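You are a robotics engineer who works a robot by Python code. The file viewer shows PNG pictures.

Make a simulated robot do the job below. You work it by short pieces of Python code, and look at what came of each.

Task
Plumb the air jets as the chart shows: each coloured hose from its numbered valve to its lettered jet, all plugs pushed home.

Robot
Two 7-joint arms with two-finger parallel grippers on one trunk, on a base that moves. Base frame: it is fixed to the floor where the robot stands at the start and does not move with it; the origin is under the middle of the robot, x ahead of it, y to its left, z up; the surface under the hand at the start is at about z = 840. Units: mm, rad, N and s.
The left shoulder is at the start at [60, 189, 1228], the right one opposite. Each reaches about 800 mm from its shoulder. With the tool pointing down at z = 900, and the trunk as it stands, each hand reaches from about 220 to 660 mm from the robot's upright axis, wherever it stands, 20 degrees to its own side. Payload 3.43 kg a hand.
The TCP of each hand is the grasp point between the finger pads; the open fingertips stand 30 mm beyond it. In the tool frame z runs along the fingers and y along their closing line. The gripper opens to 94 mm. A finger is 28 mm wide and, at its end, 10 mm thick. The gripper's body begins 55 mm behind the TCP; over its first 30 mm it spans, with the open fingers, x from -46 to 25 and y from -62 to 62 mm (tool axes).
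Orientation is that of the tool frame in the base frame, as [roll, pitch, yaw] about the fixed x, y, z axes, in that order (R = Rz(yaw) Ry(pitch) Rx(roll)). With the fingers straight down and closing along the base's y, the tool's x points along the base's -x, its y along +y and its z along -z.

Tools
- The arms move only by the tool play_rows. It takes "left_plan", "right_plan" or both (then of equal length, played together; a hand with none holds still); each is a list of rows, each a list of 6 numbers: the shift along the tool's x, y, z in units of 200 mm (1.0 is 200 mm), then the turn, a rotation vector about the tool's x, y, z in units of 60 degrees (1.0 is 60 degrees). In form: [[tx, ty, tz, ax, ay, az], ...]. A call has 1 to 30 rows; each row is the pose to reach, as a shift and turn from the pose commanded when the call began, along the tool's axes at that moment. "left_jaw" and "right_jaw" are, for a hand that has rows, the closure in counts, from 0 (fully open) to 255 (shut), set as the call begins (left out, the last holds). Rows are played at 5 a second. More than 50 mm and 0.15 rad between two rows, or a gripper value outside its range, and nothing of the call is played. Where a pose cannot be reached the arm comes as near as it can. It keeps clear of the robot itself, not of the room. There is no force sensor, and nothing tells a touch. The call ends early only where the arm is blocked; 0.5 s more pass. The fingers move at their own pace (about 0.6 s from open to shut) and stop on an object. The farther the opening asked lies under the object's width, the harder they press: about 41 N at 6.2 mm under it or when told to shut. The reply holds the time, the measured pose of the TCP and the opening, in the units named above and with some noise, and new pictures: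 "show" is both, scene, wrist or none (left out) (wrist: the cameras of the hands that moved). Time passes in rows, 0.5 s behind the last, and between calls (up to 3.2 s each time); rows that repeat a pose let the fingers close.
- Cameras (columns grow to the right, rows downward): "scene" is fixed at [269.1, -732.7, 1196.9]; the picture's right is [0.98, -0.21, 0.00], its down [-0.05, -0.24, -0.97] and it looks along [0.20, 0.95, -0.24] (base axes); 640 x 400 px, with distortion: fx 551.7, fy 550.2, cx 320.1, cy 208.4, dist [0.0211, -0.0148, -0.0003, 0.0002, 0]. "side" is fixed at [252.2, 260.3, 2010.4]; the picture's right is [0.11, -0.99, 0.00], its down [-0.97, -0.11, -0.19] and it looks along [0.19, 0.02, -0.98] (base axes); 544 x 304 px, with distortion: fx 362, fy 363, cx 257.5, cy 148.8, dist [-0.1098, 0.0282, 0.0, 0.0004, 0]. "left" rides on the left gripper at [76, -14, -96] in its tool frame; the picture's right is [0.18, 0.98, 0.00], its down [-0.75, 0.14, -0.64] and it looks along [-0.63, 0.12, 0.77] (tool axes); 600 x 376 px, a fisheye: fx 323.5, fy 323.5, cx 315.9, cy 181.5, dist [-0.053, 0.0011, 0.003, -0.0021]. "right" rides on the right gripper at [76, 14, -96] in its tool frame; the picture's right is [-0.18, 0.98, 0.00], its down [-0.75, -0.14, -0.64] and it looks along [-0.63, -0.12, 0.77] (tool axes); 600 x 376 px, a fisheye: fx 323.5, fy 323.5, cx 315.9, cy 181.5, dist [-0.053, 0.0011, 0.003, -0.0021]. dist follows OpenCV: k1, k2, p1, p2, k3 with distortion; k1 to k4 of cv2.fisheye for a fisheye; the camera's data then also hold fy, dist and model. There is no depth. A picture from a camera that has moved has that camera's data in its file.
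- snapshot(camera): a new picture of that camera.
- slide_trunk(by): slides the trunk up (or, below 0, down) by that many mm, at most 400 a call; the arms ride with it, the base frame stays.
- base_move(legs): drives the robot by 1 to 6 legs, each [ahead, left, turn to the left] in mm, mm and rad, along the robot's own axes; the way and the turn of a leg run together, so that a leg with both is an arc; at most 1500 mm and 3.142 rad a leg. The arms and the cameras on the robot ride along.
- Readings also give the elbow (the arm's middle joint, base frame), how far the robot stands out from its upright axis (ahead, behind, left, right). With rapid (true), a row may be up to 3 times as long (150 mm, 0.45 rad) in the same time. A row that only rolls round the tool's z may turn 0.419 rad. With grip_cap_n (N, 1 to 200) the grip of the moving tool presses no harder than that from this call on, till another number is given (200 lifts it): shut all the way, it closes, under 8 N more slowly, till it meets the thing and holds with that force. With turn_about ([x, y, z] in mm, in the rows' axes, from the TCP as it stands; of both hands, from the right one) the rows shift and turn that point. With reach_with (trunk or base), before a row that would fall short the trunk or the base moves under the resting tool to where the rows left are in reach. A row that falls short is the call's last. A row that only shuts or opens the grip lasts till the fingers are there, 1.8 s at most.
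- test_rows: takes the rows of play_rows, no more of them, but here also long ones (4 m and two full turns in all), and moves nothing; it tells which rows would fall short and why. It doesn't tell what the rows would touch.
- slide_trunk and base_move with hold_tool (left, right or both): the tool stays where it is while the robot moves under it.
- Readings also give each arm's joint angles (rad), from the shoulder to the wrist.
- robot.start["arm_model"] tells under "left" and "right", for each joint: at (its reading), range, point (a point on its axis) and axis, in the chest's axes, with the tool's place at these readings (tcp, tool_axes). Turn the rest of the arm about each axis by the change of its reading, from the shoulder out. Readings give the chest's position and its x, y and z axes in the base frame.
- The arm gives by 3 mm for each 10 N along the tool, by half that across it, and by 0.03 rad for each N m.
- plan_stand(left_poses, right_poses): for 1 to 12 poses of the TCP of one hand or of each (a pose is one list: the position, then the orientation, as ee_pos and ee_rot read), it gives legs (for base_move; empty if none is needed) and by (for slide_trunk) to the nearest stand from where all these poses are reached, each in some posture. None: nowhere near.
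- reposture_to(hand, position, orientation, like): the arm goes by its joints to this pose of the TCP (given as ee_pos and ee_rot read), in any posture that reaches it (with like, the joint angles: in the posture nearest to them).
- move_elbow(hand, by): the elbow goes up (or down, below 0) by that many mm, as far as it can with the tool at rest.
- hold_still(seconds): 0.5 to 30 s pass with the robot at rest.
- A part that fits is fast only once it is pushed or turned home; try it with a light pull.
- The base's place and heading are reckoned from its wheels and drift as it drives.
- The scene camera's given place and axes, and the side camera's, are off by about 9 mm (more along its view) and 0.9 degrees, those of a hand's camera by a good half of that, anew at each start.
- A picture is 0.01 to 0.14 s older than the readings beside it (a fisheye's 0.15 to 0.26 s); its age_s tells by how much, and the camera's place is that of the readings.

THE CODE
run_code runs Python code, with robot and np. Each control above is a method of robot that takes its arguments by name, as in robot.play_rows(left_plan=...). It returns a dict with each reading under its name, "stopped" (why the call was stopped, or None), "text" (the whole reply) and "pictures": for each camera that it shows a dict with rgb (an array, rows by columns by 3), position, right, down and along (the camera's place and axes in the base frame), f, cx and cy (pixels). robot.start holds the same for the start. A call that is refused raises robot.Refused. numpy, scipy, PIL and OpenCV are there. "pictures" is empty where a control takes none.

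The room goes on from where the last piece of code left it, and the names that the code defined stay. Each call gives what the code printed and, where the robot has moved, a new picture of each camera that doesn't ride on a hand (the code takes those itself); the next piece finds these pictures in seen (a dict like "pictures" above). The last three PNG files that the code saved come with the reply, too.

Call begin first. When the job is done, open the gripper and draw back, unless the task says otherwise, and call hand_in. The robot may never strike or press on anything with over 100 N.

Request:
begin()

```text
The code runs in /workdir/runs/start0.
time_s: 0.0
left_ee_pos: [173.0, 529.0, 1088.3]
left_ee_rot: [-3.141, 0.0, 3.141]
left_opening: 93.8
left_joint angles: [1.25, 0.288, 0.33, 1.874, 0.0, 0.649, -1.25]
left_elbow: [111.7, 344.3, 1491.7]
right_ee_pos: [343.0, 66.5, 1181.3]
right_ee_rot: [-3.14, -0.001, -3.14]
right_opening: 93.8
right_joint angles: [-0.731, 0.291, 0.101, 1.789, 0.0, 0.958, 0.731]
right_elbow: [162.6, -93.9, 1514.5]
trunk travel left (down, up): [-800.0, 190.0]
robot x, y, heading: [0.3, 1.8, 0.001]
stands out: [397.0, 230.0, 591.0, 280.0]
chest position: [1.6, 1.4, 1227.8]
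chest axes: [[1.0, 0.0, -0.0006], [0.0, 1.0, -0.0016], [0.0006, 0.0016, 1.0]]
at 0 s; pictures: scene, side
```

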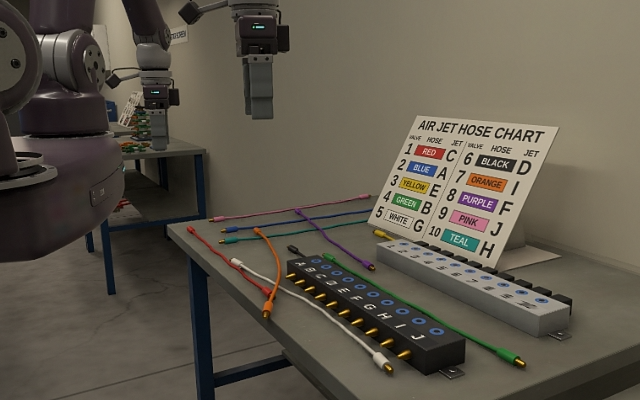

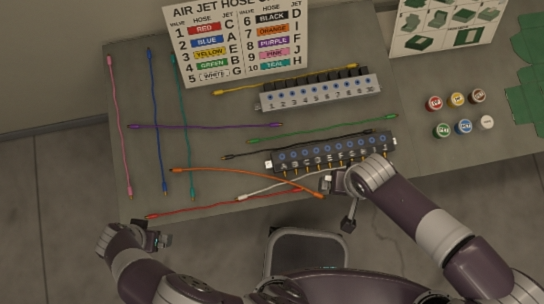

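```python
import json, numpy as np, cv2
from PIL import Image
s=robot.start
for k,v in s.items():
    if k!='pictures': print(k, v if k!='text' else '')
for c,p in s['pictures'].items():
    print(c,{k:(v if k!='rgb' else v.shape) for k,v in p.items()})
Image.fromarray(s['pictures']['scene']['rgb']).crop((150,100,640,400)).resize((1470,900),Image.LANCZOS).save('a.png')
Image.fromarray(s['pictures']['side']['rgb']).crop((90,0,420,240)).resize((1320,960),Image.LANCZOS).save('b.png')
```

```text
stopped None
text 
time_s 0.0
left_ee_pos [173.0, 529.0, 1088.3]
left_ee_rot [-3.141, 0.0, 3.141]
left_opening 93.8
left_joint angles [1.25, 0.288, 0.33, 1.874, 0.0, 0.649, -1.25]
left_elbow [111.7, 344.3, 1491.7]
right_ee_pos [343.0, 66.5, 1181.3]
right_ee_rot [-3.14, -0.001, -3.14]
right_opening 93.8
right_joint angles [-0.731, 0.291, 0.101, 1.789, 0.0, 0.958, 0.731]
right_elbow [162.6, -93.9, 1514.5]
trunk travel left (down, up) [-800.0, 190.0]
robot x, y, heading [0.3, 1.8, 0.001]
stands out [397.0, 230.0, 591.0, 280.0]
chest position [1.6, 1.4, 1227.8]
chest axes [[1.0, 0.0, -0.0006], [0.0, 1.0, -0.0016], [0.0006, 0.0016, 1.0]]
arm_model {'left': {'at': [1.24931, 0.28746, 0.32952, 1.87396, -0.00052, 0.65014, -1.24896], 'range': [[-2.25147, 2.25147], [-0.31416, 2.70526], [-0.45379, 1.65806], [0.03491, 2.56563], [-2.86234, 2.86234], [-2.00713, 0.95993], [-3.00197, 3.00197]], 'point': [[59.4, 187.0, -99.3], [59.3, 186.8, 0.7], [73.4, 229.3, 153.1], [111.3, 343.1, 262.7], [136.7, 419.1, 215.0], [172.0, 525.0, 68.8], [172.0, 525.2, -1.2]], 'axis': [[-0.0006, -0.0016, 1.0], [-0.9487, 0.316, 0.0], [-0.9487, 0.316, 0.0], [-0.9487, 0.316, 0.0], [-0.1919, -0.576, 0.7946], [-0.9486, 0.3164, 0.0002], [-0.0005, -0.0022, 1.0]], 'slides': [False, False, False, False, False, False, False], 'tcp':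 [172.1, 525.5, -136.2], 'tool_axes': [[-1.0, 0.0, -0.0005], [0.0, 1.0, 0.0022], [0.0005, 0.0022, -1.0]]}, 'right': {'at': [-0.73094, 0.29199, 0.10053, 1.78949, 0.00052, 0.95888, 0.73059], 'range': [[-2.25147, 2.25147], [-0.31416, 2.70526], [-0.45379, 1.65806], [0.03491, 2.56563], [-2.86234, 2.86234], [-2.00713, 0.95993], [-3.00197, 3.00197]], 'point': [[59.4, -190.7, -99.9], [59.3, -190.8, 0.1], [93.2, -160.5, 152.2], [162.2, -98.8, 285.8], [229.8, -38.2, 264.6], [342.0, 62.5, 159.3], [342.1, 62.7, 89.3]], 'axis': [[0.0006, 0.0016, -1.0], [-0.6676, 0.7445, 0.0008], [-0.6676, 0.7445, 0.0008], [-0.6676, 0.7445, 0.0008], [0.61, 0.5476, -0.5728], [-0.6674, 0.7447, 0.0013], [0.0006, 0.0023, -1.0]], 'slides': [False, False, False, False, False, False, False], 'tcp': [342.2, 63.0, -45.7], 'tool_axes': [[-1.0, -0.0001, -0.0006], [-0.0001, 1.0, 0.0023], [0.0006, 0.0023, -1.0]]}}
scene {'position': array([ 269.1, -732.7, 1196.9]), 'right': array([ 0.9782, -0.2076,  0.    ]), 'down': array([-0.0507, -0.239 , -0.9697]), 'along': array([ 0.2013,  0.9486, -0.2443]), 'f': 551.7, 'cx': 320.1, 'cy': 208.4, 'fy': 550.2, 'dist': array([ 0.0211, -0.0148, -0.0003,  0.0002,  0.    ]), 'model': 'radial', 'age_s': 0.031, 'rgb': (400, 640, 3)}
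right {'position': array([ 266.4,   81. , 1277.9]), 'right': array([ 1.827e-01,  9.831e-01, -9.000e-04]), 'down': array([ 0.7534, -0.1395,  0.6425]), 'along': array([ 0.6316, -0.1181, -0.7662]), 'f': 323.5, 'cx': 315.9, 'cy': 181.5, 'fy': 323.5, 'dist': array([-0.053 ,  0.0011,  0.003 , -0.0021]), 'model': 'fisheye', 'age_s': 0.169, 'rgb': (376, 600, 3)}
left {'position': array([  96.4,  514.9, 1186.5]), 'right': array([-1.855e-01,  9.826e-01, -3.000e-04]), 'down': array([0.7549, 0.1427, 0.6402]), 'along': array([ 0.629 ,  0.1185, -0.7682]), 'f': 323.5, 'cx': 315.9, 'cy': 181.5, 'fy': 323.5, 'dist': array([-0.053 ,  0.0011,  0.003 , -0.0021]), 'model': 'fisheye', 'age_s': 0.182, 'rgb': (376, 600, 3)}
side {'position': array([ 252.2,  260.3, 2010.4]), 'right': array([ 0.1095, -0.994 ,  0.    ]), 'down': array([-0.9749, -0.1074, -0.1949]), 'along': array([ 0.1937,  0.0213, -0.9808]), 'f': 362.0, 'cx': 257.5, 'cy': 148.8, 'fy': 363.0, 'dist': array([-0.1098,  0.0282,  0.    ,  0.0004,  0.    ]), 'model': 'radial', 'age_s': 0.033, 'rgb': (304, 544, 3)}
at 0 s; pictures: a.png, b.png
```

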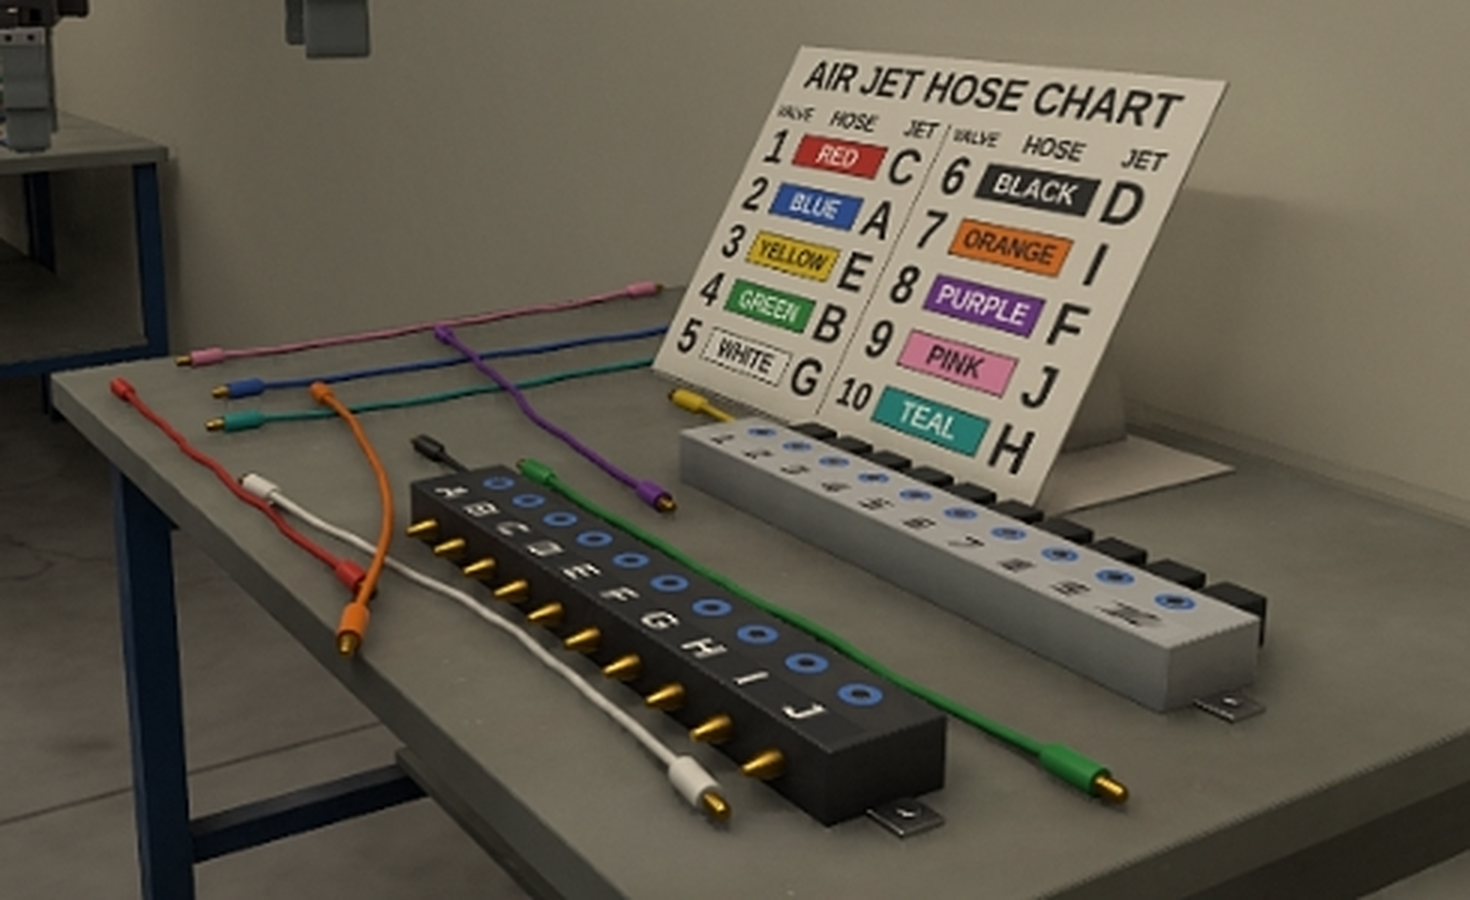

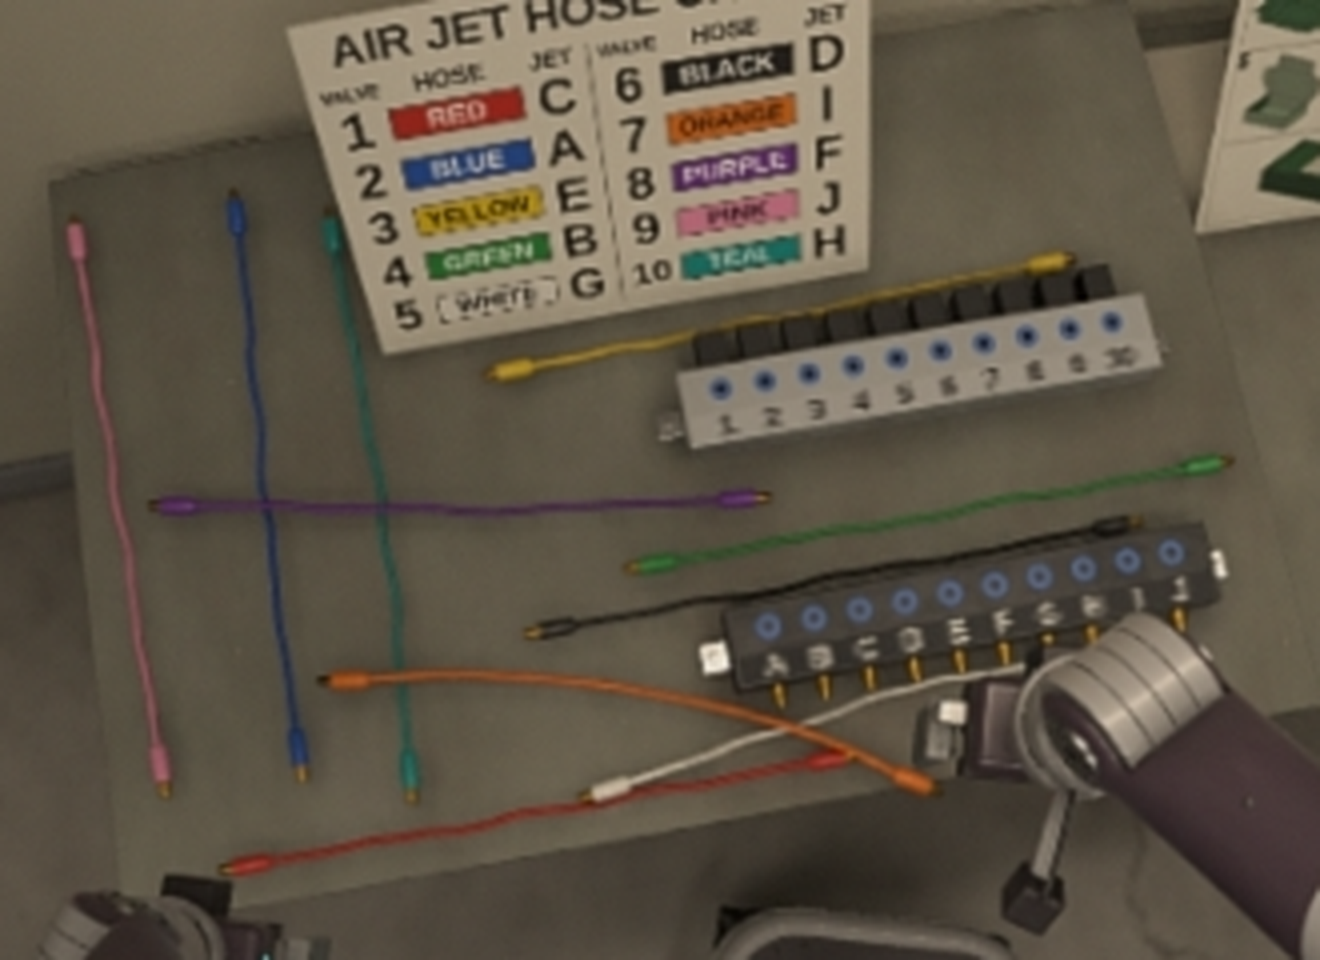

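```python
from scipy.spatial.transform import Rotation as Rot
from scipy.optimize import least_squares
import os
def RM(rpy): return Rot.from_euler('xyz',rpy).as_matrix()
def rpy(R): return Rot.from_matrix(R).as_euler('xyz')
def camR(c): return np.array([c['right'],c['down'],c['along']]).T
def ray(c,uv):
    uv=np.array(uv,float).reshape(-1,1,2)
    K=np.array([[c['f'],0,c['cx']],[0,c['fy'],c['cy']],[0,0,1]])
    if c['model']=='fisheye': n=cv2.fisheye.undistortPoints(uv,K,np.array(c['dist'],float))
    else: n=cv2.undistortPoints(uv,K,np.array(c['dist'],float))
    n=n.reshape(-1,2); d=np.c_[n,np.ones(len(n))]@camR(c).T
    return d/np.linalg.norm(d,axis=1,keepdims=True)
def proj(c,P):
    P=np.array(P,float).reshape(-1,3); q=(P-c['position'])@camR(c)
    if c['model']=='fisheye':
        r=np.hypot(q[:,0],q[:,1]); th=np.arctan2(r,q[:,2]); k=c['dist']
        td=th*(1+k[0]*th**2+k[1]*th**4+k[2]*th**6+k[3]*th**8); r=np.maximum(r,1e-9)
        return np.c_[c['f']*td*q[:,0]/r+c['cx'],c['fy']*td*q[:,1]/r+c['cy']]
    K=np.array([[c['f'],0,c['cx']],[0,c['fy'],c['cy']],[0,0,1]])
    return cv2.projectPoints(q,np.zeros(3),np.zeros(3),K,np.array(c['dist'],float))[0].reshape(-1,2)
def onz(c,uv,z):
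    d=ray(c,uv); t=(z-c['position'][2])/d[:,2]; return c['position']+d*t[:,None]
def tri(obs):
    A=np.zeros((3,3));b=np.zeros(3)
    for c,uv in obs:
        d=ray(c,uv)[0];M=np.eye(3)-np.outer(d,d);A+=M;b+=M@c['position']
    P=np.linalg.solve(A,b); return P,[np.round(proj(c,P)[0]-uv,1) for c,uv in obs]
def save(c,name,box=None,k=2):
    im=Image.fromarray(c['rgb'] if isinstance(c,dict) else c)
    if box: im=im.crop(box)
    im.resize((int(im.width*k),int(im.height*k)),Image.BICUBIC).save(name)
np.set_printoptions(precision=2,suppress=True,linewidth=160)
r=robot.snapshot(camera='right'); print(r.keys()); print(r['text'])
save(r['pictures']['right'],'a.png')
save(s['pictures']['left'],'b.png')
sd=s['pictures']['side']; sc=s['pictures']['scene']
f1=lambda x,y:(150+x/3-0.33,100+y/3-0.33); f2=lambda x,y:(90+x/4-.375,y/4-.375)
for n,a,b in [('1',(762,432),(721,388)),('10',(1175,601),(1112,321)),('A',(498,483),(768,626)),('J',(859,694),(1171,552)),('green',(1125,793),(1230,461)),('purple',(672,507),(768,497)),('pinktip',(180,361),(165,795))]:
    print(n,tri([(sc,f1(*a)),(sd,f2(*b))]))
```

```text
dict_keys(['stopped', 'text', 'taken', 'pictures'])
taken
1 (array([656.16, 264.61, 859.06]), [array([ 2. , -0.6]), array([-0.4,  1.2])])
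10 (array([750.69, -58.15, 867.26]), [array([ 3. , -1.1]), array([-0.7,  1.2])])
A (array([462.22, 205.41, 856.98]), [array([ 1.2, -0.3]), array([-0.2,  0.7])])
J (array([ 557.43, -117.66,  865.36]), [array([ 2.2, -0.6]), array([-0.3,  0.9])])
green (array([ 651.21, -175.14,  838.66]), [array([ 1.6, -0.5]), array([-0.3,  0.5])])
purple (array([576.89, 214.89, 829.29]), [array([ 1.3, -0.3]), array([-0.2,  0.7])])
pinktip (array([275.51, 686.78, 815.4 ]), [array([-0.1, -0. ]), array([ 0., -0.])])
at 0 s; pictures: a.png, b.png
```

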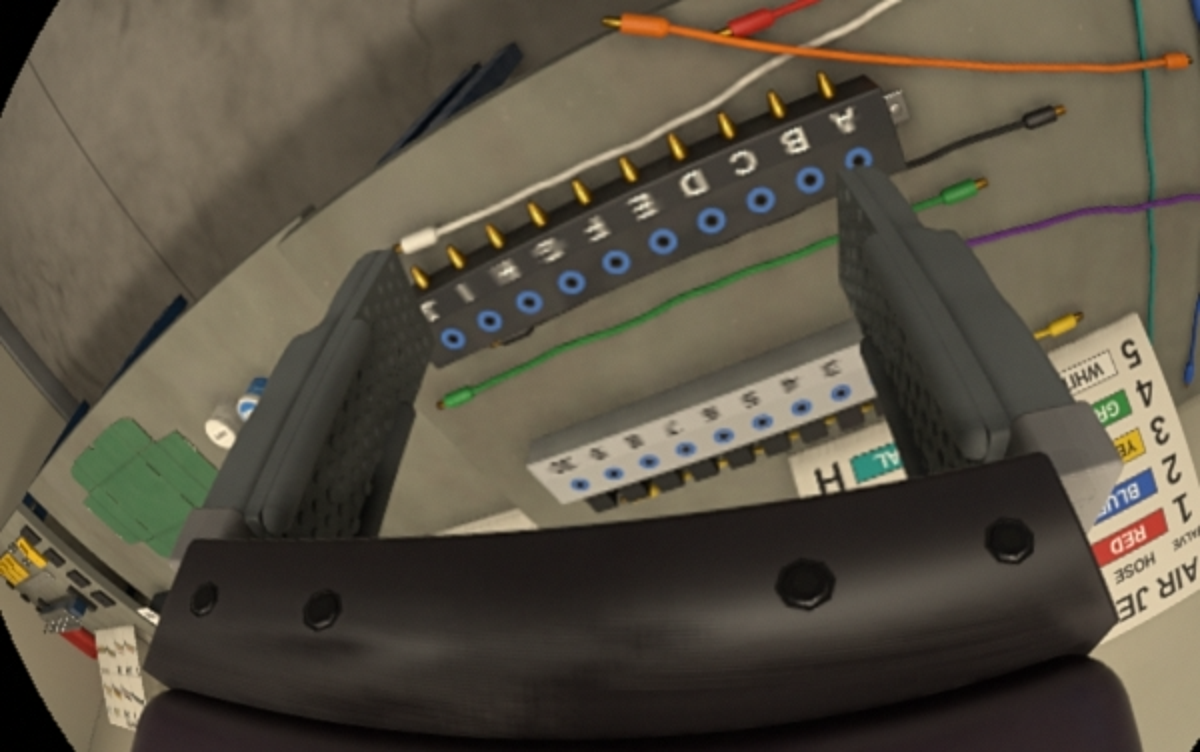

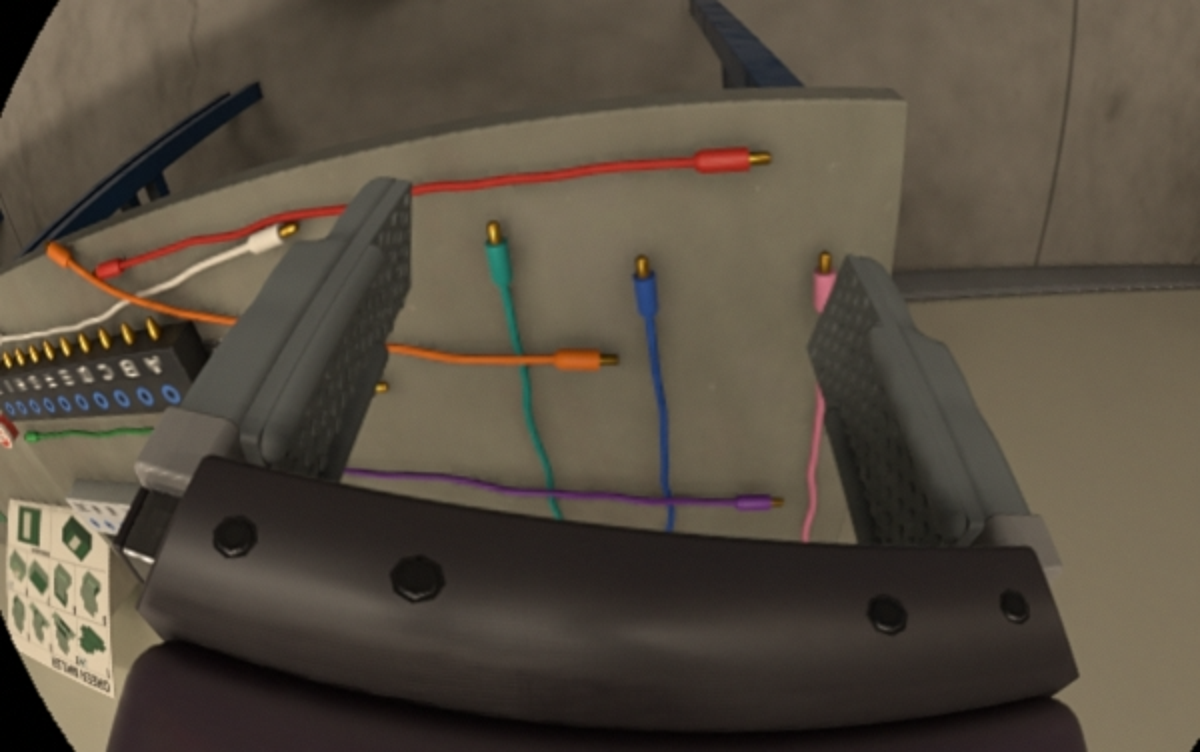

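```python
import time
AM=s['arm_model']
def fk_chest(h,q,pts=False):
    m=AM[h]; R=np.eye(3); t=np.zeros(3); P=[];A=[]
    for i in range(7):
        a=np.array(m['axis'][i]);a=a/np.linalg.norm(a);p=np.array(m['point'][i])
        P.append(R@p+t);A.append(R@a)
        th=q[i]-m['at'][i];K=np.array([[0,-a[2],a[1]],[a[2],0,-a[0]],[-a[1],a[0],0]])
        Ri=np.eye(3)+np.sin(th)*K+(1-np.cos(th))*K@K
        t=R@(p-Ri@p)+t; R=R@Ri
    p=R@np.array(m['tcp'])+t; Rt=R@np.array(m['tool_axes']).T
    return (p,Rt,np.array(P),np.array(A)) if pts else (p,Rt)
for h in AM:
    P=np.array(AM[h]['point']);print(h,np.linalg.norm(np.diff(P,axis=0),axis=1))
def ortho(c,z,x0,x1,y0,y1,k=1.0):
    xs=np.arange(x1,x0,-1/k); ys=np.arange(y1,y0,-1/k)
    Y,X=np.meshgrid(ys,xs); uv=proj(c,np.c_[X.ravel(),Y.ravel(),np.full(X.size,z)]).astype(np.float32).reshape(*X.shape,2)
    im=cv2.remap(c['rgb'],uv[...,0],uv[...,1],cv2.INTER_CUBIC)
    return im
def grid(im,x0,x1,y0,y1,k,step=100):
    im=im.copy();ov=im.copy()
    for x in range(int(np.ceil(x0/step)*step),int(x1),step):
        r_=int(round((x1-x)*k));cv2.line(ov,(0,r_),(im.shape[1],r_),(255,255,255),1);cv2.putText(im,str(x),(2,r_-2),0,0.45,(255,255,0),1);cv2.putText(ov,str(x),(2,r_-2),0,0.45,(255,255,0),1)
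    for y in range(int(np.ceil(y0/step)*step),int(y1),step):
        c_=int(round((y1-y)*k));cv2.line(ov,(c_,0),(c_,im.shape[0]),(255,255,255),1);cv2.putText(im,str(y),(c_+2,12),0,0.45,(255,255,0),1);cv2.putText(ov,str(y),(c_+2,12),0,0.45,(255,255,0),1)
    return cv2.addWeighted(im,0.75,ov,0.25,0)
B=(-100,1050,-400,950)
Image.fromarray(grid(ortho(sd,835,*B,0.9),*B,0.9)).save('a.png')
save(sc,'b.png',k=2)
```

```text
left [100.   158.84 162.48  93.25 183.94  70.  ]
right [100.   158.75 162.53  93.23 183.9   70.  ]
at 0 s; pictures: a.png, b.png
```

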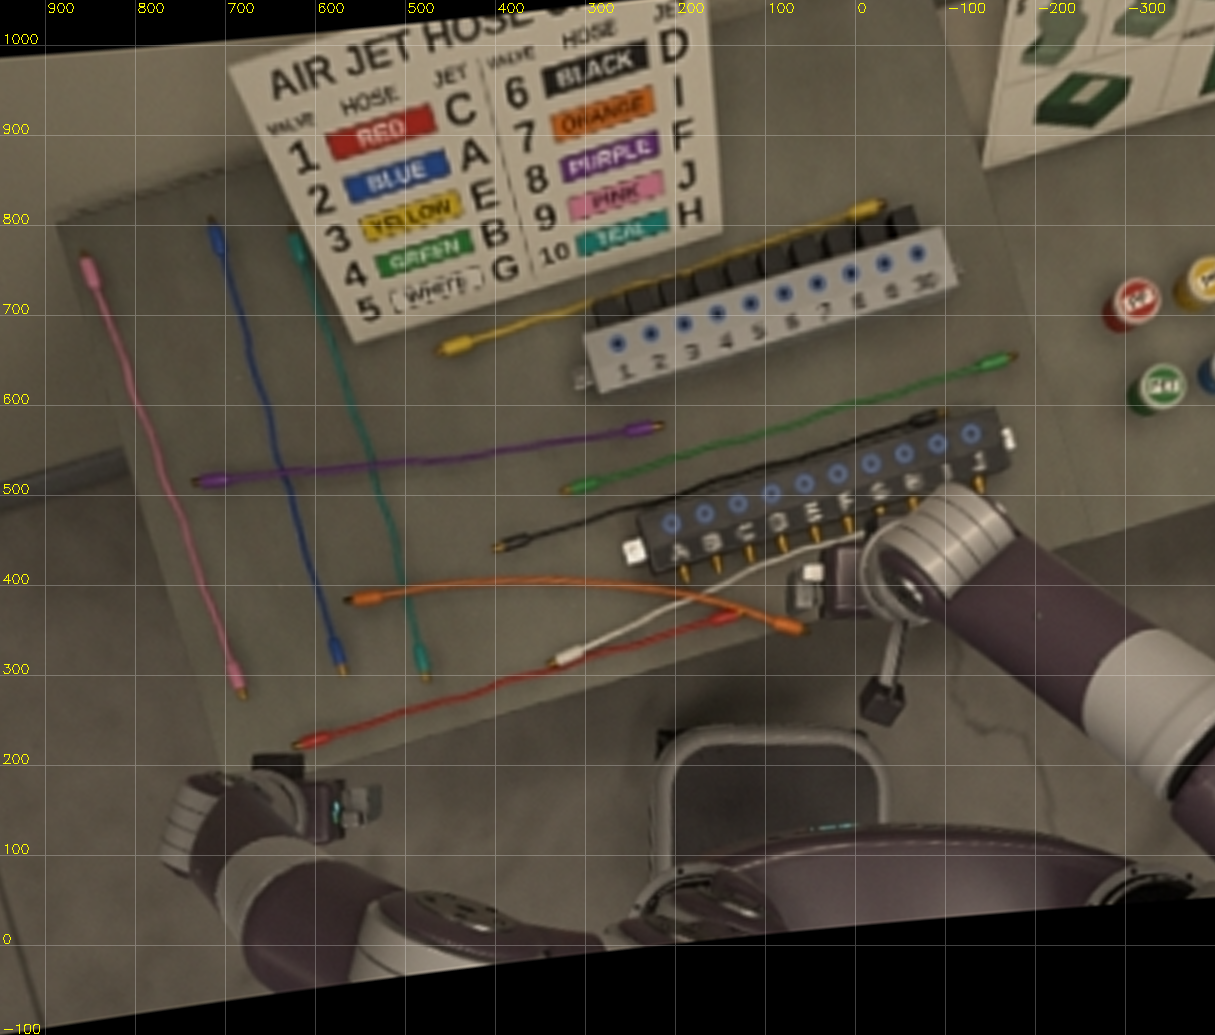

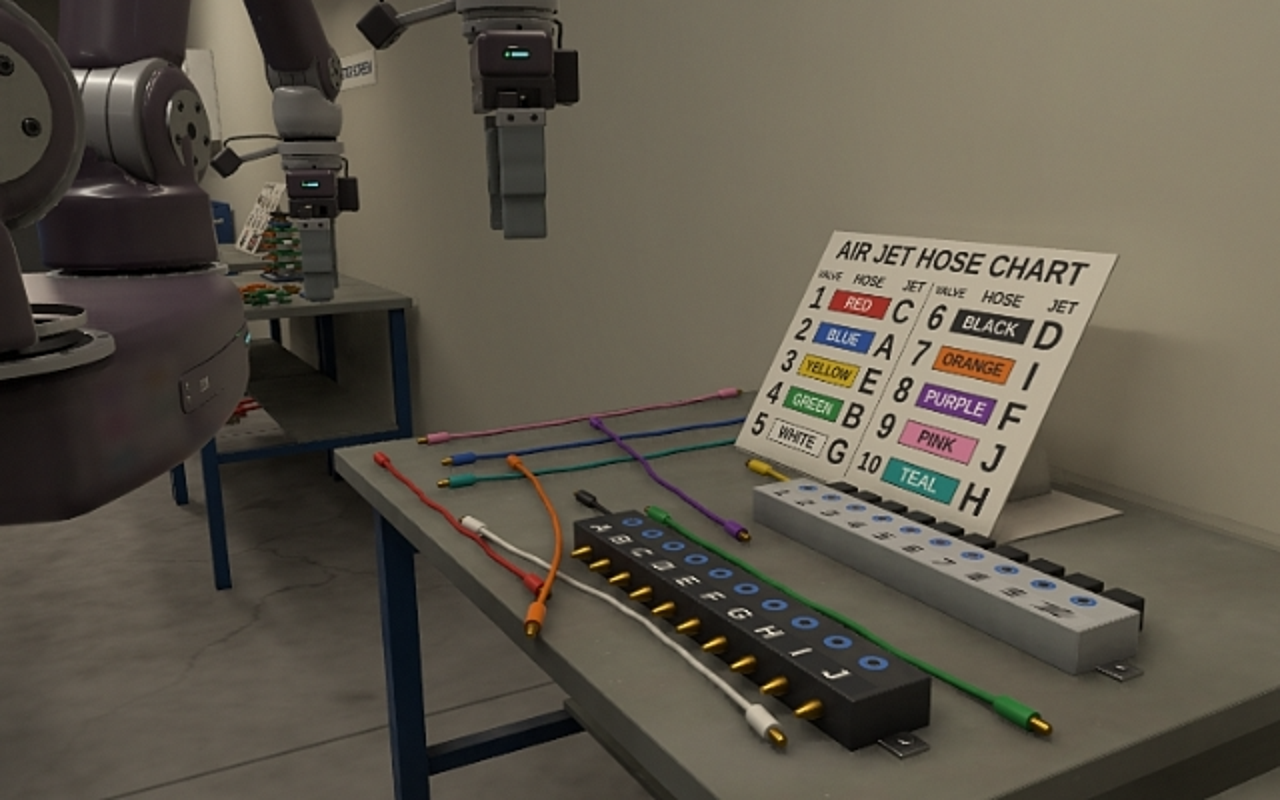

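```python
from scipy.spatial.transform import Slerp
ST=dict(s)
def upd(r):
    for k,v in r.items():
        if k not in('pictures','text'): ST[k]=v
    if r.get('stopped'): print('STOPPED:',r['stopped'])
    return r
def pose(h): return np.array(ST[h+'_ee_pos'],float),RM(ST[h+'_ee_rot'])
def rowof(p0,R0,p,R): return list(R0.T@(p-p0)/200)+list(Rot.from_matrix(R0.T@R).as_rotvec()/(np.pi/3))
def interp(p0,R0,p1,R1,dl=30,da=0.11,piv=None,n=None):
    piv=np.zeros(3) if piv is None else np.array(piv,float)
    rv=Rot.from_matrix(R0.T@R1).as_rotvec(); a=np.linalg.norm(rv)
    q0=p0+R0@piv;q1=p1+R1@piv
    if n is None: n=max(1,int(np.ceil(max(np.linalg.norm(p1-p0)/dl,np.linalg.norm(q1-q0)/dl,a/da))))
    out=[]
    for i in range(1,n+1):
        t=i/n;R=R0@Rot.from_rotvec(rv*t).as_matrix();out.append((q0+(q1-q0)*t-R@piv,R))
    return out
def play(h,poses,jaw=None,start=None,**kw):
    p0,R0=start if start is not None else pose(h); r=None
    for i in range(0,len(poses),30):
        ch=poses[i:i+30]
        a={h+'_plan':[[float(x) for x in rowof(p0,R0,p,R)] for p,R in ch]}
        if jaw is not None: a[h+'_jaw']=int(jaw)
        r=upd(robot.play_rows(**a,**kw))
        p0,R0=ch[-1]
        pm,Rm=pose(h); e=np.linalg.norm(pm-p0); ea=Rot.from_matrix(R0.T@Rm).magnitude()
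        if r.get('stopped') or e>6 or ea>0.05:
            print('OFF',e,ea,r['text'][:600]); r['bad']=True; break
    return r
def path(h,wps,dl=30,da=0.11,piv=None):
    p0,R0=pose(h);out=[]
    for p,R in wps:
        p=np.array(p,float);out+=interp(p0,R0,p,R,dl,da,piv);p0,R0=p,R
    return out
def go(h,p,R=None,dl=30,da=0.11,jaw=None,piv=None,**kw):
    if R is None:R=pose(h)[1]
    return play(h,path(h,[(p,R)],dl,da,piv),jaw,**kw)
def test(h,wps):
    p0,R0=pose(h)
    return robot.test_rows(**{h+'_plan':[[float(x) for x in rowof(p0,R0,np.array(p,float),R)] for p,R in wps]})
def snap(c): return robot.snapshot(camera=c)['pictures'][c]
def toolR(z,x):
    z=np.array(z,float);z/=np.linalg.norm(z);x=np.array(x,float);x=x-z*(x@z);x/=np.linalg.norm(x)
    return np.array([x,np.cross(z,x),z]).T
for i in range(4):
    r=upd(robot.hold_still(seconds=0.5));print(r['right_ee_pos'],r['right_ee_rot'],r['left_ee_pos'],r['robot x, y, heading'],r['chest position'])
Rt=toolR([-0.5,0,-0.866],[-1,0,0])
print(test('right',[((343,0,1200),Rt)]))
```

```text
[343.5, 66.6, 1181.7] [-3.14, -0.003, -3.14] [173.5, 529.2, 1088.2] [0.3, 1.8, 0.001] [1.7, 1.4, 1227.8]
[343.4, 66.6, 1181.6] [-3.14, -0.003, -3.14] [173.4, 529.2, 1088.3] [0.3, 1.8, 0.001] [1.6, 1.4, 1227.8]
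[343.4, 66.6, 1181.6] [-3.14, -0.003, -3.14] [173.4, 529.2, 1088.3] [0.3, 1.8, 0.001] [1.6, 1.4, 1227.8]
[343.4, 66.6, 1181.6] [-3.14, -0.003, -3.14] [173.4, 529.2, 1088.3] [0.3, 1.8, 0.001] [1.6, 1.4, 1227.8]
{'stopped': None, 'text': 'right hand would fall short: row 1 (row 1: joint 6 at its end (1 is at the shoulder); short by 67.0 mm and 0.506 rad; no clear posture reaches the last pose from here; it does with the base 100.0 mm ahead and 0.0 to the left; it does with the tool turned by [0.0, 0.262, 0.0] rad about the base axes; with reach_with the robot looks for a place from which the rows are in reach)', 'right hand would fall short': 'row 1 (row 1: joint 6 at its end (1 is at the shoulder); short by 67.0 mm and 0.506 rad; no clear posture reaches the last pose from here; it does with the base 100.0 mm ahead and 0.0 to the left; it does with the tool turned by [0.0, 0.262, 0.0] rad about the base axes; with reach_with the robot looks for a place from which the rows are in reach)', 'pictures': {}}
at 2 s; pictures: scene, side
```

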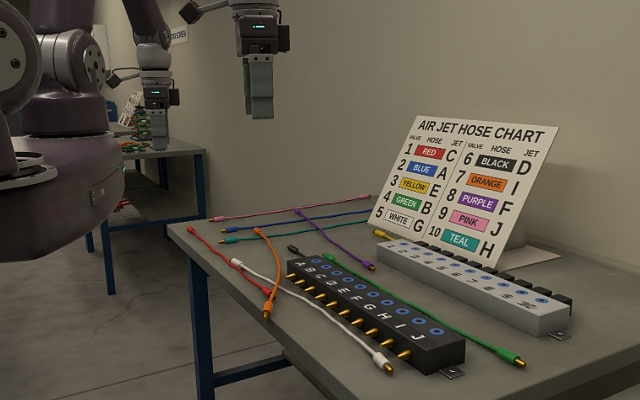

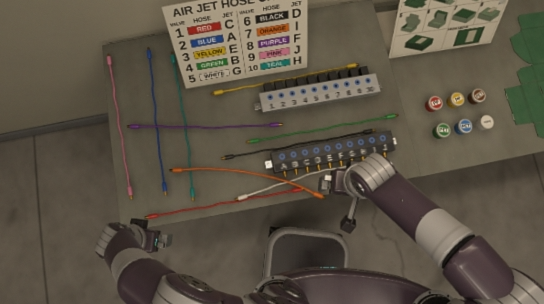

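```python
RNG=np.array(AM['left']['range'])
# ideal model
def mk(h):
    m=AM[h];P=np.array(m['point']);q=np.array(m['at']);sg=1 if h=='left' else -1
    S=P[1];yaw=np.arctan2(P[5][1]-S[1],P[5][0]-S[0]);e=np.array([np.cos(yaw),np.sin(yaw),0])
    ang=lambda v:np.arctan2(v@e,v[2])   # from the vertical, forward positive
    a5=-np.array(m['axis'][4])
    return dict(S=S,sg=sg,y0=yaw-sg*q[0],o2=ang(P[2]-P[1])-q[1],o3=ang(P[3]-P[2])-q[1]-q[2],o4=ang(P[5]-P[3])-q[1:4].sum(),o5=ang(a5)-q[1:4].sum(),l=[np.linalg.norm(P[2]-P[1]),np.linalg.norm(P[3]-P[2]),np.linalg.norm(P[5]-P[3])])
MM={h:mk(h) for h in AM};print(MM)
def ik_all(h,p,R,n=60):
    # p,R in chest frame -> array of joint vectors (all postures), margins
    m=MM[h];W=p-205*R[:,2];d=W-m['S'];yaw=np.arctan2(d[1],d[0]);rr=np.hypot(d[0],d[1]);l=m['l']
    q1=(yaw-m['y0'])*m['sg'];e=np.array([np.cos(yaw),np.sin(yaw),0]);ez=np.array([0,0,1.]);b=np.cross(ez,e)
    out=[]
    for Q in np.linspace(0.8,3.8,n):
        er=rr-l[2]*np.sin(Q+m['o4']);eh=d[2]-l[2]*np.cos(Q+m['o4']);D=np.hypot(er,eh)
        c=(D*D-l[0]**2-l[1]**2)/(2*l[0]*l[1])
        if abs(c)>1: continue
        f=e*np.sin(Q+m['o5'])+ez*np.cos(Q+m['o5']);g=np.cross(b,f)
        z=R[:,2];q6=np.arccos(np.clip(z@f,-1,1));rho=np.arctan2(z@np.cross(f,g),z@g)
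        for sgn in(1,-1):
            k=sgn*np.arccos(c);a2=np.arctan2(er,eh)-np.arctan2(l[1]*np.sin(k),l[0]+l[1]*np.cos(k))
            q2=a2-m['o2'];q3=a2+k-m['o3']-q2;q4=Q-q2-q3
            for fl in(0,1):
                r5=rho if fl==0 else (rho+2*np.pi)%(2*np.pi)-np.pi; q6_=q6 if fl==0 else -q6
                b6=b*np.cos(r5)+np.cross(f,b)*np.sin(r5)
                r7=np.arctan2(np.cross(b6,R[:,1])@z,b6@R[:,1])
                out.append([q1,q2,q3,q4,-r5*m['sg'],q6_,-r7*m['sg']])
    if not out: return np.zeros((0,7)),np.zeros(0)
    out=np.array(out);mg=np.minimum(out-RNG[:,0],RNG[:,1]-out)
    return out,mg
for h in AM:
    q=np.array([0.3,0.5,0.4,1.2,0.7,-0.5,0.9]);p,R=fk_chest(h,q);o,mg=ik_all(h,p,R,400)
    i=np.argmin(np.linalg.norm(o[:,:4]-q[:4],axis=1)+abs(o[:,5]-q[5]));print(h,o[i])
```

```text
{'left': {'S': array([ 59.3, 186.8,   0.7]), 'sg': 1, 'y0': np.float64(-0.00017552007070875675), 'o2': np.float64(-0.0016844072893724693), 'o3': np.float64(0.21345591013571125), 'o4': np.float64(-0.1291979698243848), 'o5': np.float64(-0.0017891707882591312), 'l': [np.float64(158.8421228767735), np.float64(162.47772154975587), np.float64(272.7073706374655)]}, 'right': {'S': array([  59.3, -190.8,    0.1]), 'sg': -1, 'y0': np.float64(-0.00033767389191130537), 'o2': np.float64(-0.0015134316761082345), 'o3': np.float64(0.21338151770783703), 'o4': np.float64(-0.1287830185199379), 'o5': np.float64(-3.142911338479467), 'l': [np.float64(158.75046456624938), np.float64(162.5326121121543), np.float64(272.6682599790449)]}}
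left [ 0.3  0.5  0.4  1.2  0.7 -0.5  0.9]
right [ 0.3   0.5   0.4   1.2   2.44 -2.64 -2.24]
at 2 s; pictures: none, as the robot has not moved
```

```python
MM['right']['o5']+=np.pi
for h in AM:
    q=np.array([0.3,0.5,0.4,1.2,0.7,-0.5,0.9]);p,R=fk_chest(h,q);o,mg=ik_all(h,p,R,400)
    i=np.argmin(np.linalg.norm(o[:,:4]-q[:4],axis=1)+abs(o[:,5]-q[5]));print(h,o[i])
def best(h,p,R,flip=None):
    o,mg=ik_all(h,p,R,40)
    if len(o)==0: return None,-9
    m=mg.min(1)
    if flip is not None: m=np.where((o[:,5]<0)==flip,m,-9)
    i=np.argmax(m);return o[i],m[i]
c45=np.sqrt(.5)
def dvec(a): return np.array([np.cos(np.radians(a)),np.sin(np.radians(a)),0])
EZ=np.array([0,0,1.])
def Rpick(a,al=45):  # a: azimuth of plug's tip direction
    d=dvec(a);al=np.radians(al);return toolR(np.sin(al)*d-np.cos(al)*EZ,d)
def Rins(a,al=45):   # a: azimuth in which the fingers point
    d=dvec(a);al=np.radians(al);return toolR(np.cos(al)*d-np.sin(al)*EZ,-EZ)
# best margin for the left arm vs target's place relative to the shoulder
def table(h,R,zs,dz):
    S=MM[h]['S']
    ys=range(400,-501,-100);print('   y:',' '.join('%11d'%y for y in ys))
    for x in range(600,99,-100):
        print('%4d'%x,' ',' '.join('%5.2f/%5.2f'%tuple(max(-1,best(h,np.array([S[0]+x,S[1]+y,dz]),R,f)[1]) for f in(False,True)) for y in ys))
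for nm,R,z in[('ins fwd',Rins(0),905),('ins from left',Rins(-90),905),('ins diag',Rins(-45),905),('pick tip left',Rpick(90),860),('pick tip right',Rpick(-90),860),('pick tip back',Rpick(180),860)]:
    print(nm);table('left',R,0,z-1228)
```

```text
left [ 0.3  0.5  0.4  1.2  0.7 -0.5  0.9]
right [ 0.3  0.5  0.4  1.2  0.7 -0.5  0.9]
ins fwd
   y:         400         300         200         100           0        -100        -200        -300        -400        -500
 600   -1.00/-1.00  0.52/ 0.58  0.66/ 0.84  0.60/ 0.85  0.14/ 1.00  0.60/ 0.85  0.66/ 0.84  0.52/ 0.58 -1.00/-1.00 -1.00/-1.00
 500    0.37/ 0.59  0.49/ 0.84  0.48/ 1.00  0.19/ 1.05 -0.28/ 0.92  0.19/ 1.05  0.48/ 1.00  0.49/ 0.84  0.37/ 0.59 -1.00/-1.00
 400    0.32/ 0.91  0.39/ 1.00  0.16/ 0.91 -0.02/ 0.79 -0.28/ 0.72 -0.02/ 0.79  0.16/ 0.91  0.39/ 1.00  0.32/ 0.91  0.08/ 0.37
 300    0.24/ 1.01  0.27/ 0.93  0.04/ 0.71 -0.01/ 0.61 -0.28/ 0.58 -0.01/ 0.61  0.04/ 0.71  0.27/ 0.93  0.24/ 1.01  0.12/ 0.58
 200    0.18/ 0.82  0.18/ 0.81  0.11/ 0.65 -0.03/ 0.53 -0.28/ 0.08 -0.03/ 0.53  0.11/ 0.65  0.18/ 0.81  0.18/ 0.82  0.04/ 0.72
 100    0.11/ 0.57  0.12/ 0.53  0.20/ 0.46  0.25/ 0.26 -0.89/-0.89  0.25/ 0.26  0.20/ 0.46  0.12/ 0.53  0.11/ 0.57 -0.06/ 0.59
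ins from left
   y:         400         300         200         100           0        -100        -200        -300        -400        -500
 600   -1.00/-1.00 -1.00/-1.00 -1.00/-1.00 -1.00/-1.00 -1.00/-1.00 -1.00/-1.00 -1.00/-1.00 -1.00/-1.00 -1.00/-1.00 -1.00/-1.00
 500   -1.00/-1.00 -1.00/-1.00 -1.00/-1.00 -0.46/ 0.42 -0.20/ 0.55 -0.06/ 0.69  0.04/ 0.72  0.12/ 0.58  0.08/ 0.37 -1.00/-1.00
 400   -1.00/-1.00 -1.00/-1.00 -0.45/ 0.29 -0.15/ 0.46  0.01/ 0.68  0.11/ 0.87  0.18/ 0.95  0.24/ 1.01  0.32/ 0.91  0.37/ 0.59
 300   -1.00/-1.00 -0.54/ 0.13 -0.17/ 0.26  0.05/ 0.48  0.08/ 0.81  0.12/ 0.82  0.18/ 0.81  0.27/ 0.93  0.39/ 1.00  0.49/ 0.84
 200   -1.00/-1.00 -0.36/ 0.02 -0.06/ 0.15  0.01/ 0.43  0.27/ 0.74  0.20/ 0.63  0.11/ 0.65  0.04/ 0.71  0.16/ 0.91  0.48/ 1.00
 100   -0.77/-0.13 -0.24/-0.11 -0.08/-0.02  0.06/ 0.27  0.48/ 0.62  0.25/ 0.55 -0.03/ 0.53 -0.01/ 0.61 -0.02/ 0.79  0.19/ 0.96
ins diag
   y:         400         300         200         100           0        -100        -200        -300        -400        -500
 600   -1.00/-1.00 -1.00/-1.00 -1.00/-1.00  0.15/ 0.50  0.31/ 0.68  0.43/ 0.85  0.55/ 0.67  0.58/ 0.58 -1.00/-1.00 -1.00/-1.00
 500   -1.00/-1.00 -0.30/ 0.29  0.06/ 0.81  0.21/ 0.96  0.30/ 1.04  0.42/ 0.94  0.50/ 1.02  0.51/ 0.95  0.59/ 0.84  0.39/-0.28
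 400   -1.00/-1.00 -0.09/ 0.66  0.12/ 0.90  0.19/ 0.93  0.24/ 0.91  0.13/ 0.86  0.09/ 0.89  0.09/ 0.90 -0.01/ 0.90  0.59/ 0.84
 300   -0.38/ 0.45 -0.03/ 0.65  0.11/ 0.91  0.13/ 0.79  0.10/ 0.70  0.03/ 0.66 -0.06/ 0.71 -0.28/ 0.76  0.09/ 0.90  0.51/ 0.95
 200   -0.28/ 0.37  0.01/ 0.53  0.08/ 0.79  0.23/ 0.69  0.12/ 0.54 -0.09/ 0.44 -0.28/ 0.54 -0.06/ 0.71  0.09/ 0.89  0.50/ 0.92
 100   -0.35/ 0.26 -0.03/ 0.36  0.03/ 0.56  0.41/ 0.64  0.45/ 0.48 -0.28/-0.28 -0.09/ 0.44  0.03/ 0.66  0.13/ 0.67  0.42/ 0.67
pick tip left
   y:         400         300         200         100           0        -100        -200        -300        -400        -500
 600   -1.00/-1.00 -1.00/-1.00 -1.00/-1.00 -1.00/-1.00 -1.00/-1.00 -1.00/-1.00 -1.00/-1.00 -1.00/-1.00 -1.00/-1.00 -1.00/-1.00
 500   -1.00/-1.00  0.12/ 0.49  0.04/ 0.70 -0.06/ 0.65 -0.20/ 0.53 -1.00/-1.00 -1.00/-1.00 -1.00/-1.00 -1.00/-1.00 -1.00/-1.00
 400    0.32/ 0.73  0.24/ 0.59  0.18/ 0.46  0.14/ 0.45  0.01/ 0.44 -0.15/ 0.42 -0.45/ 0.29 -1.00/-1.00 -1.00/-1.00 -1.00/-1.00
 300    0.37/ 0.46  0.26/ 0.23  0.19/ 0.13  0.19/ 0.12  0.19/ 0.16  0.05/ 0.28 -0.17/ 0.23 -0.61/ 0.13 -1.00/-1.00 -1.00/-1.00
 200    0.32/ 0.15  0.19/ 0.18  0.14/ 0.44  0.20/ 0.48  0.33/ 0.35  0.26/ 0.06  0.01/ 0.11 -0.36/ 0.02 -1.00/-1.00 -1.00/-1.00
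 100    0.14/-0.02  0.01/ 0.17 -0.08/ 0.47  0.24/ 0.49  0.52/ 0.54  0.42/ 0.06  0.14/-0.05 -0.24/-0.11 -1.00/-1.00 -1.00/-1.00
pick tip right
   y:         400         300         200         100           0        -100        -200        -300        -400        -500
 600   -1.00/-1.00 -1.00/-1.00 -1.00/-1.00 -1.00/-1.00 -1.00/-1.00 -1.00/-1.00 -1.00/-1.00 -1.00/-1.00 -1.00/-1.00 -1.00/-1.00
 500   -1.00/-1.00 -1.00/-1.00 -1.00/-1.00 -1.00/-1.00 -0.20/ 0.53 -0.06/ 0.65  0.04/ 0.70  0.12/ 0.49 -1.00/-1.00 -1.00/-1.00
 400   -1.00/-1.00 -1.00/-1.00 -0.45/ 0.29 -0.15/ 0.42  0.01/ 0.44  0.14/ 0.45  0.18/ 0.46  0.24/ 0.59  0.32/ 0.73  0.34/ 0.40
 300   -1.00/-1.00 -0.61/ 0.13 -0.17/ 0.23  0.05/ 0.28  0.19/ 0.16  0.19/ 0.12  0.19/ 0.13  0.26/ 0.23  0.37/ 0.46  0.48/ 0.68
 200   -1.00/-1.00 -0.36/ 0.02  0.01/ 0.11  0.26/ 0.06  0.33/ 0.35  0.20/ 0.48  0.14/ 0.44  0.19/ 0.18  0.32/ 0.15  0.50/ 0.48
 100   -1.00/-1.00 -0.24/-0.11  0.14/-0.05  0.42/ 0.06  0.52/ 0.54  0.24/ 0.49 -0.08/ 0.47  0.01/ 0.17  0.14/-0.02  0.24/ 0.15
pick tip back
   y:         400         300         200         100           0        -100        -200        -300        -400        -500
 600   -1.00/-1.00 -1.00/-1.00 -1.00/-1.00 -1.00/-1.00 -1.00/-1.00 -1.00/-1.00 -1.00/-1.00 -1.00/-1.00 -1.00/-1.00 -1.00/-1.00
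 500   -1.00/-1.00 -1.00/-1.00 -1.00/-1.00 -1.00/-1.00 -1.00/-1.00 -1.00/-1.00 -1.00/-1.00 -1.00/-1.00 -1.00/-1.00 -1.00/-1.00
 400   -1.00/-1.00 -1.00/-1.00 -1.00/-1.00 -1.00/-1.00 -0.78/-0.28 -1.00/-1.00 -1.00/-1.00 -1.00/-1.00 -1.00/-1.00 -1.00/-1.00
 300   -1.00/-1.00 -0.61/ 0.13 -0.36/ 0.02 -0.24/-0.11 -0.25/-0.28 -0.24/-0.11 -0.36/ 0.02 -0.61/ 0.13 -1.00/-1.00 -1.00/-1.00
 200   -0.45/ 0.29 -0.17/ 0.23  0.01/ 0.11  0.14/-0.05  0.14/-0.28  0.14/-0.05  0.01/ 0.11 -0.17/ 0.23 -0.45/ 0.29 -1.00/-1.00
 100   -0.15/ 0.42  0.05/ 0.28  0.26/ 0.06  0.42/ 0.06  0.52/-0.28  0.42/ 0.06  0.26/ 0.06  0.05/ 0.28 -0.15/ 0.42 -1.00/-1.00
at 2 s; pictures: none, as the robot has not moved
```

```python
def Rdown(a): return toolR(-EZ,dvec(a))   # a: azimuth of the tool's x (camera side)
def qs(h): return np.array(ST[h+'_joint angles'])
wp=[((343,0,1170),Rdown(-100)),((380,-20,1150),Rdown(0))]
print(test('right',wp)['text'])
wp2=[((343,0,1170),Rdown(100)),((380,-20,1150),Rdown(0))]
print(test('right',wp2)['text'])
print('leg',onz(sc,[(190,258),(205,262)],800),onz(s['pictures']['right'],[(258,22),(250,30),(90,150),(40,205)],0))
```

```text
every row is in reach
every row is in reach
leg [[228.78 435.34 800.  ]
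 [260.27 402.37 800.  ]] [[  468.7   -190.66     0.  ]
 [  494.12  -230.63     0.  ]
 [  840.55 -1377.63     0.  ]
 [ 1155.2  -2389.05     0.  ]]
at 2 s; pictures: scene, side
```

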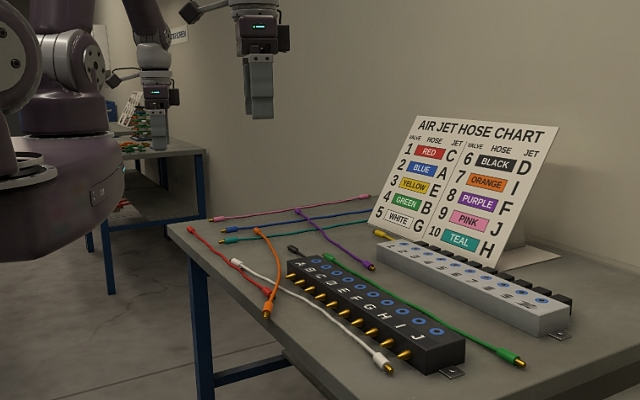

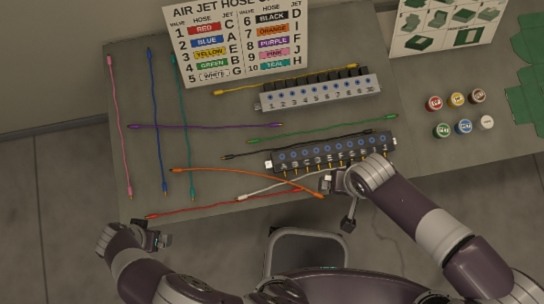

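```python
t0=time.time()
r=play('right',path('right',[((343,-20,1150),Rdown(-90))]));c1=snap('right');print(qs('right'),pose('right')[0])
r=play('right',path('right',[((330,-20,1100),Rdown(0))]));c2=snap('right');print(qs('right'),pose('right')[0],r['text'])
save(c1,'a.png');save(c2,'b.png');print(time.time()-t0)
```

```text
[-0.53  0.15  0.2   2.    0.    0.78 -1.04] [ 341.7  -21.9 1150.6]
[-0.56  0.19  0.3   2.04 -0.    0.61 -2.58] [ 331.4  -18.9 1099.9] time_s: 9.5
left_ee_pos: [173.4, 529.2, 1088.3]
left_ee_rot: [-3.141, -0.002, 3.141]
left_opening: 93.8
left_joint angles: [1.248, 0.29, 0.328, 1.871, 0.0, 0.653, -1.248]
left_elbow: [112.4, 348.2, 1489.7]
right_ee_pos: [331.4, -18.9, 1099.9]
right_ee_rot: [3.137, 0.002, 0.002]
right_opening: 93.8
right_joint angles: [-0.557, 0.194, 0.3, 2.04, -0.003, 0.611, -2.585]
right_elbow: [177.3, -117.4, 1507.7]
right joints allow a turn about the tool's z of: [5.585, -0.349]
trunk travel left (down, up): [-800.0, 190.0]
robot x, y, heading: [0.3, 1.8, 0.001]
stands out: [436.0, 230.0, 591.0, 277.0]
chest position: [1.6, 1.1, 1227.8]
chest axes: [[1.0, 0.0, -0.0006], [0.0, 1.0, -0.0014], [0.0006, 0.0014, 1.0]]
7.496700048446655
at 9 s; pictures: scene, side, a.png, b.png
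```

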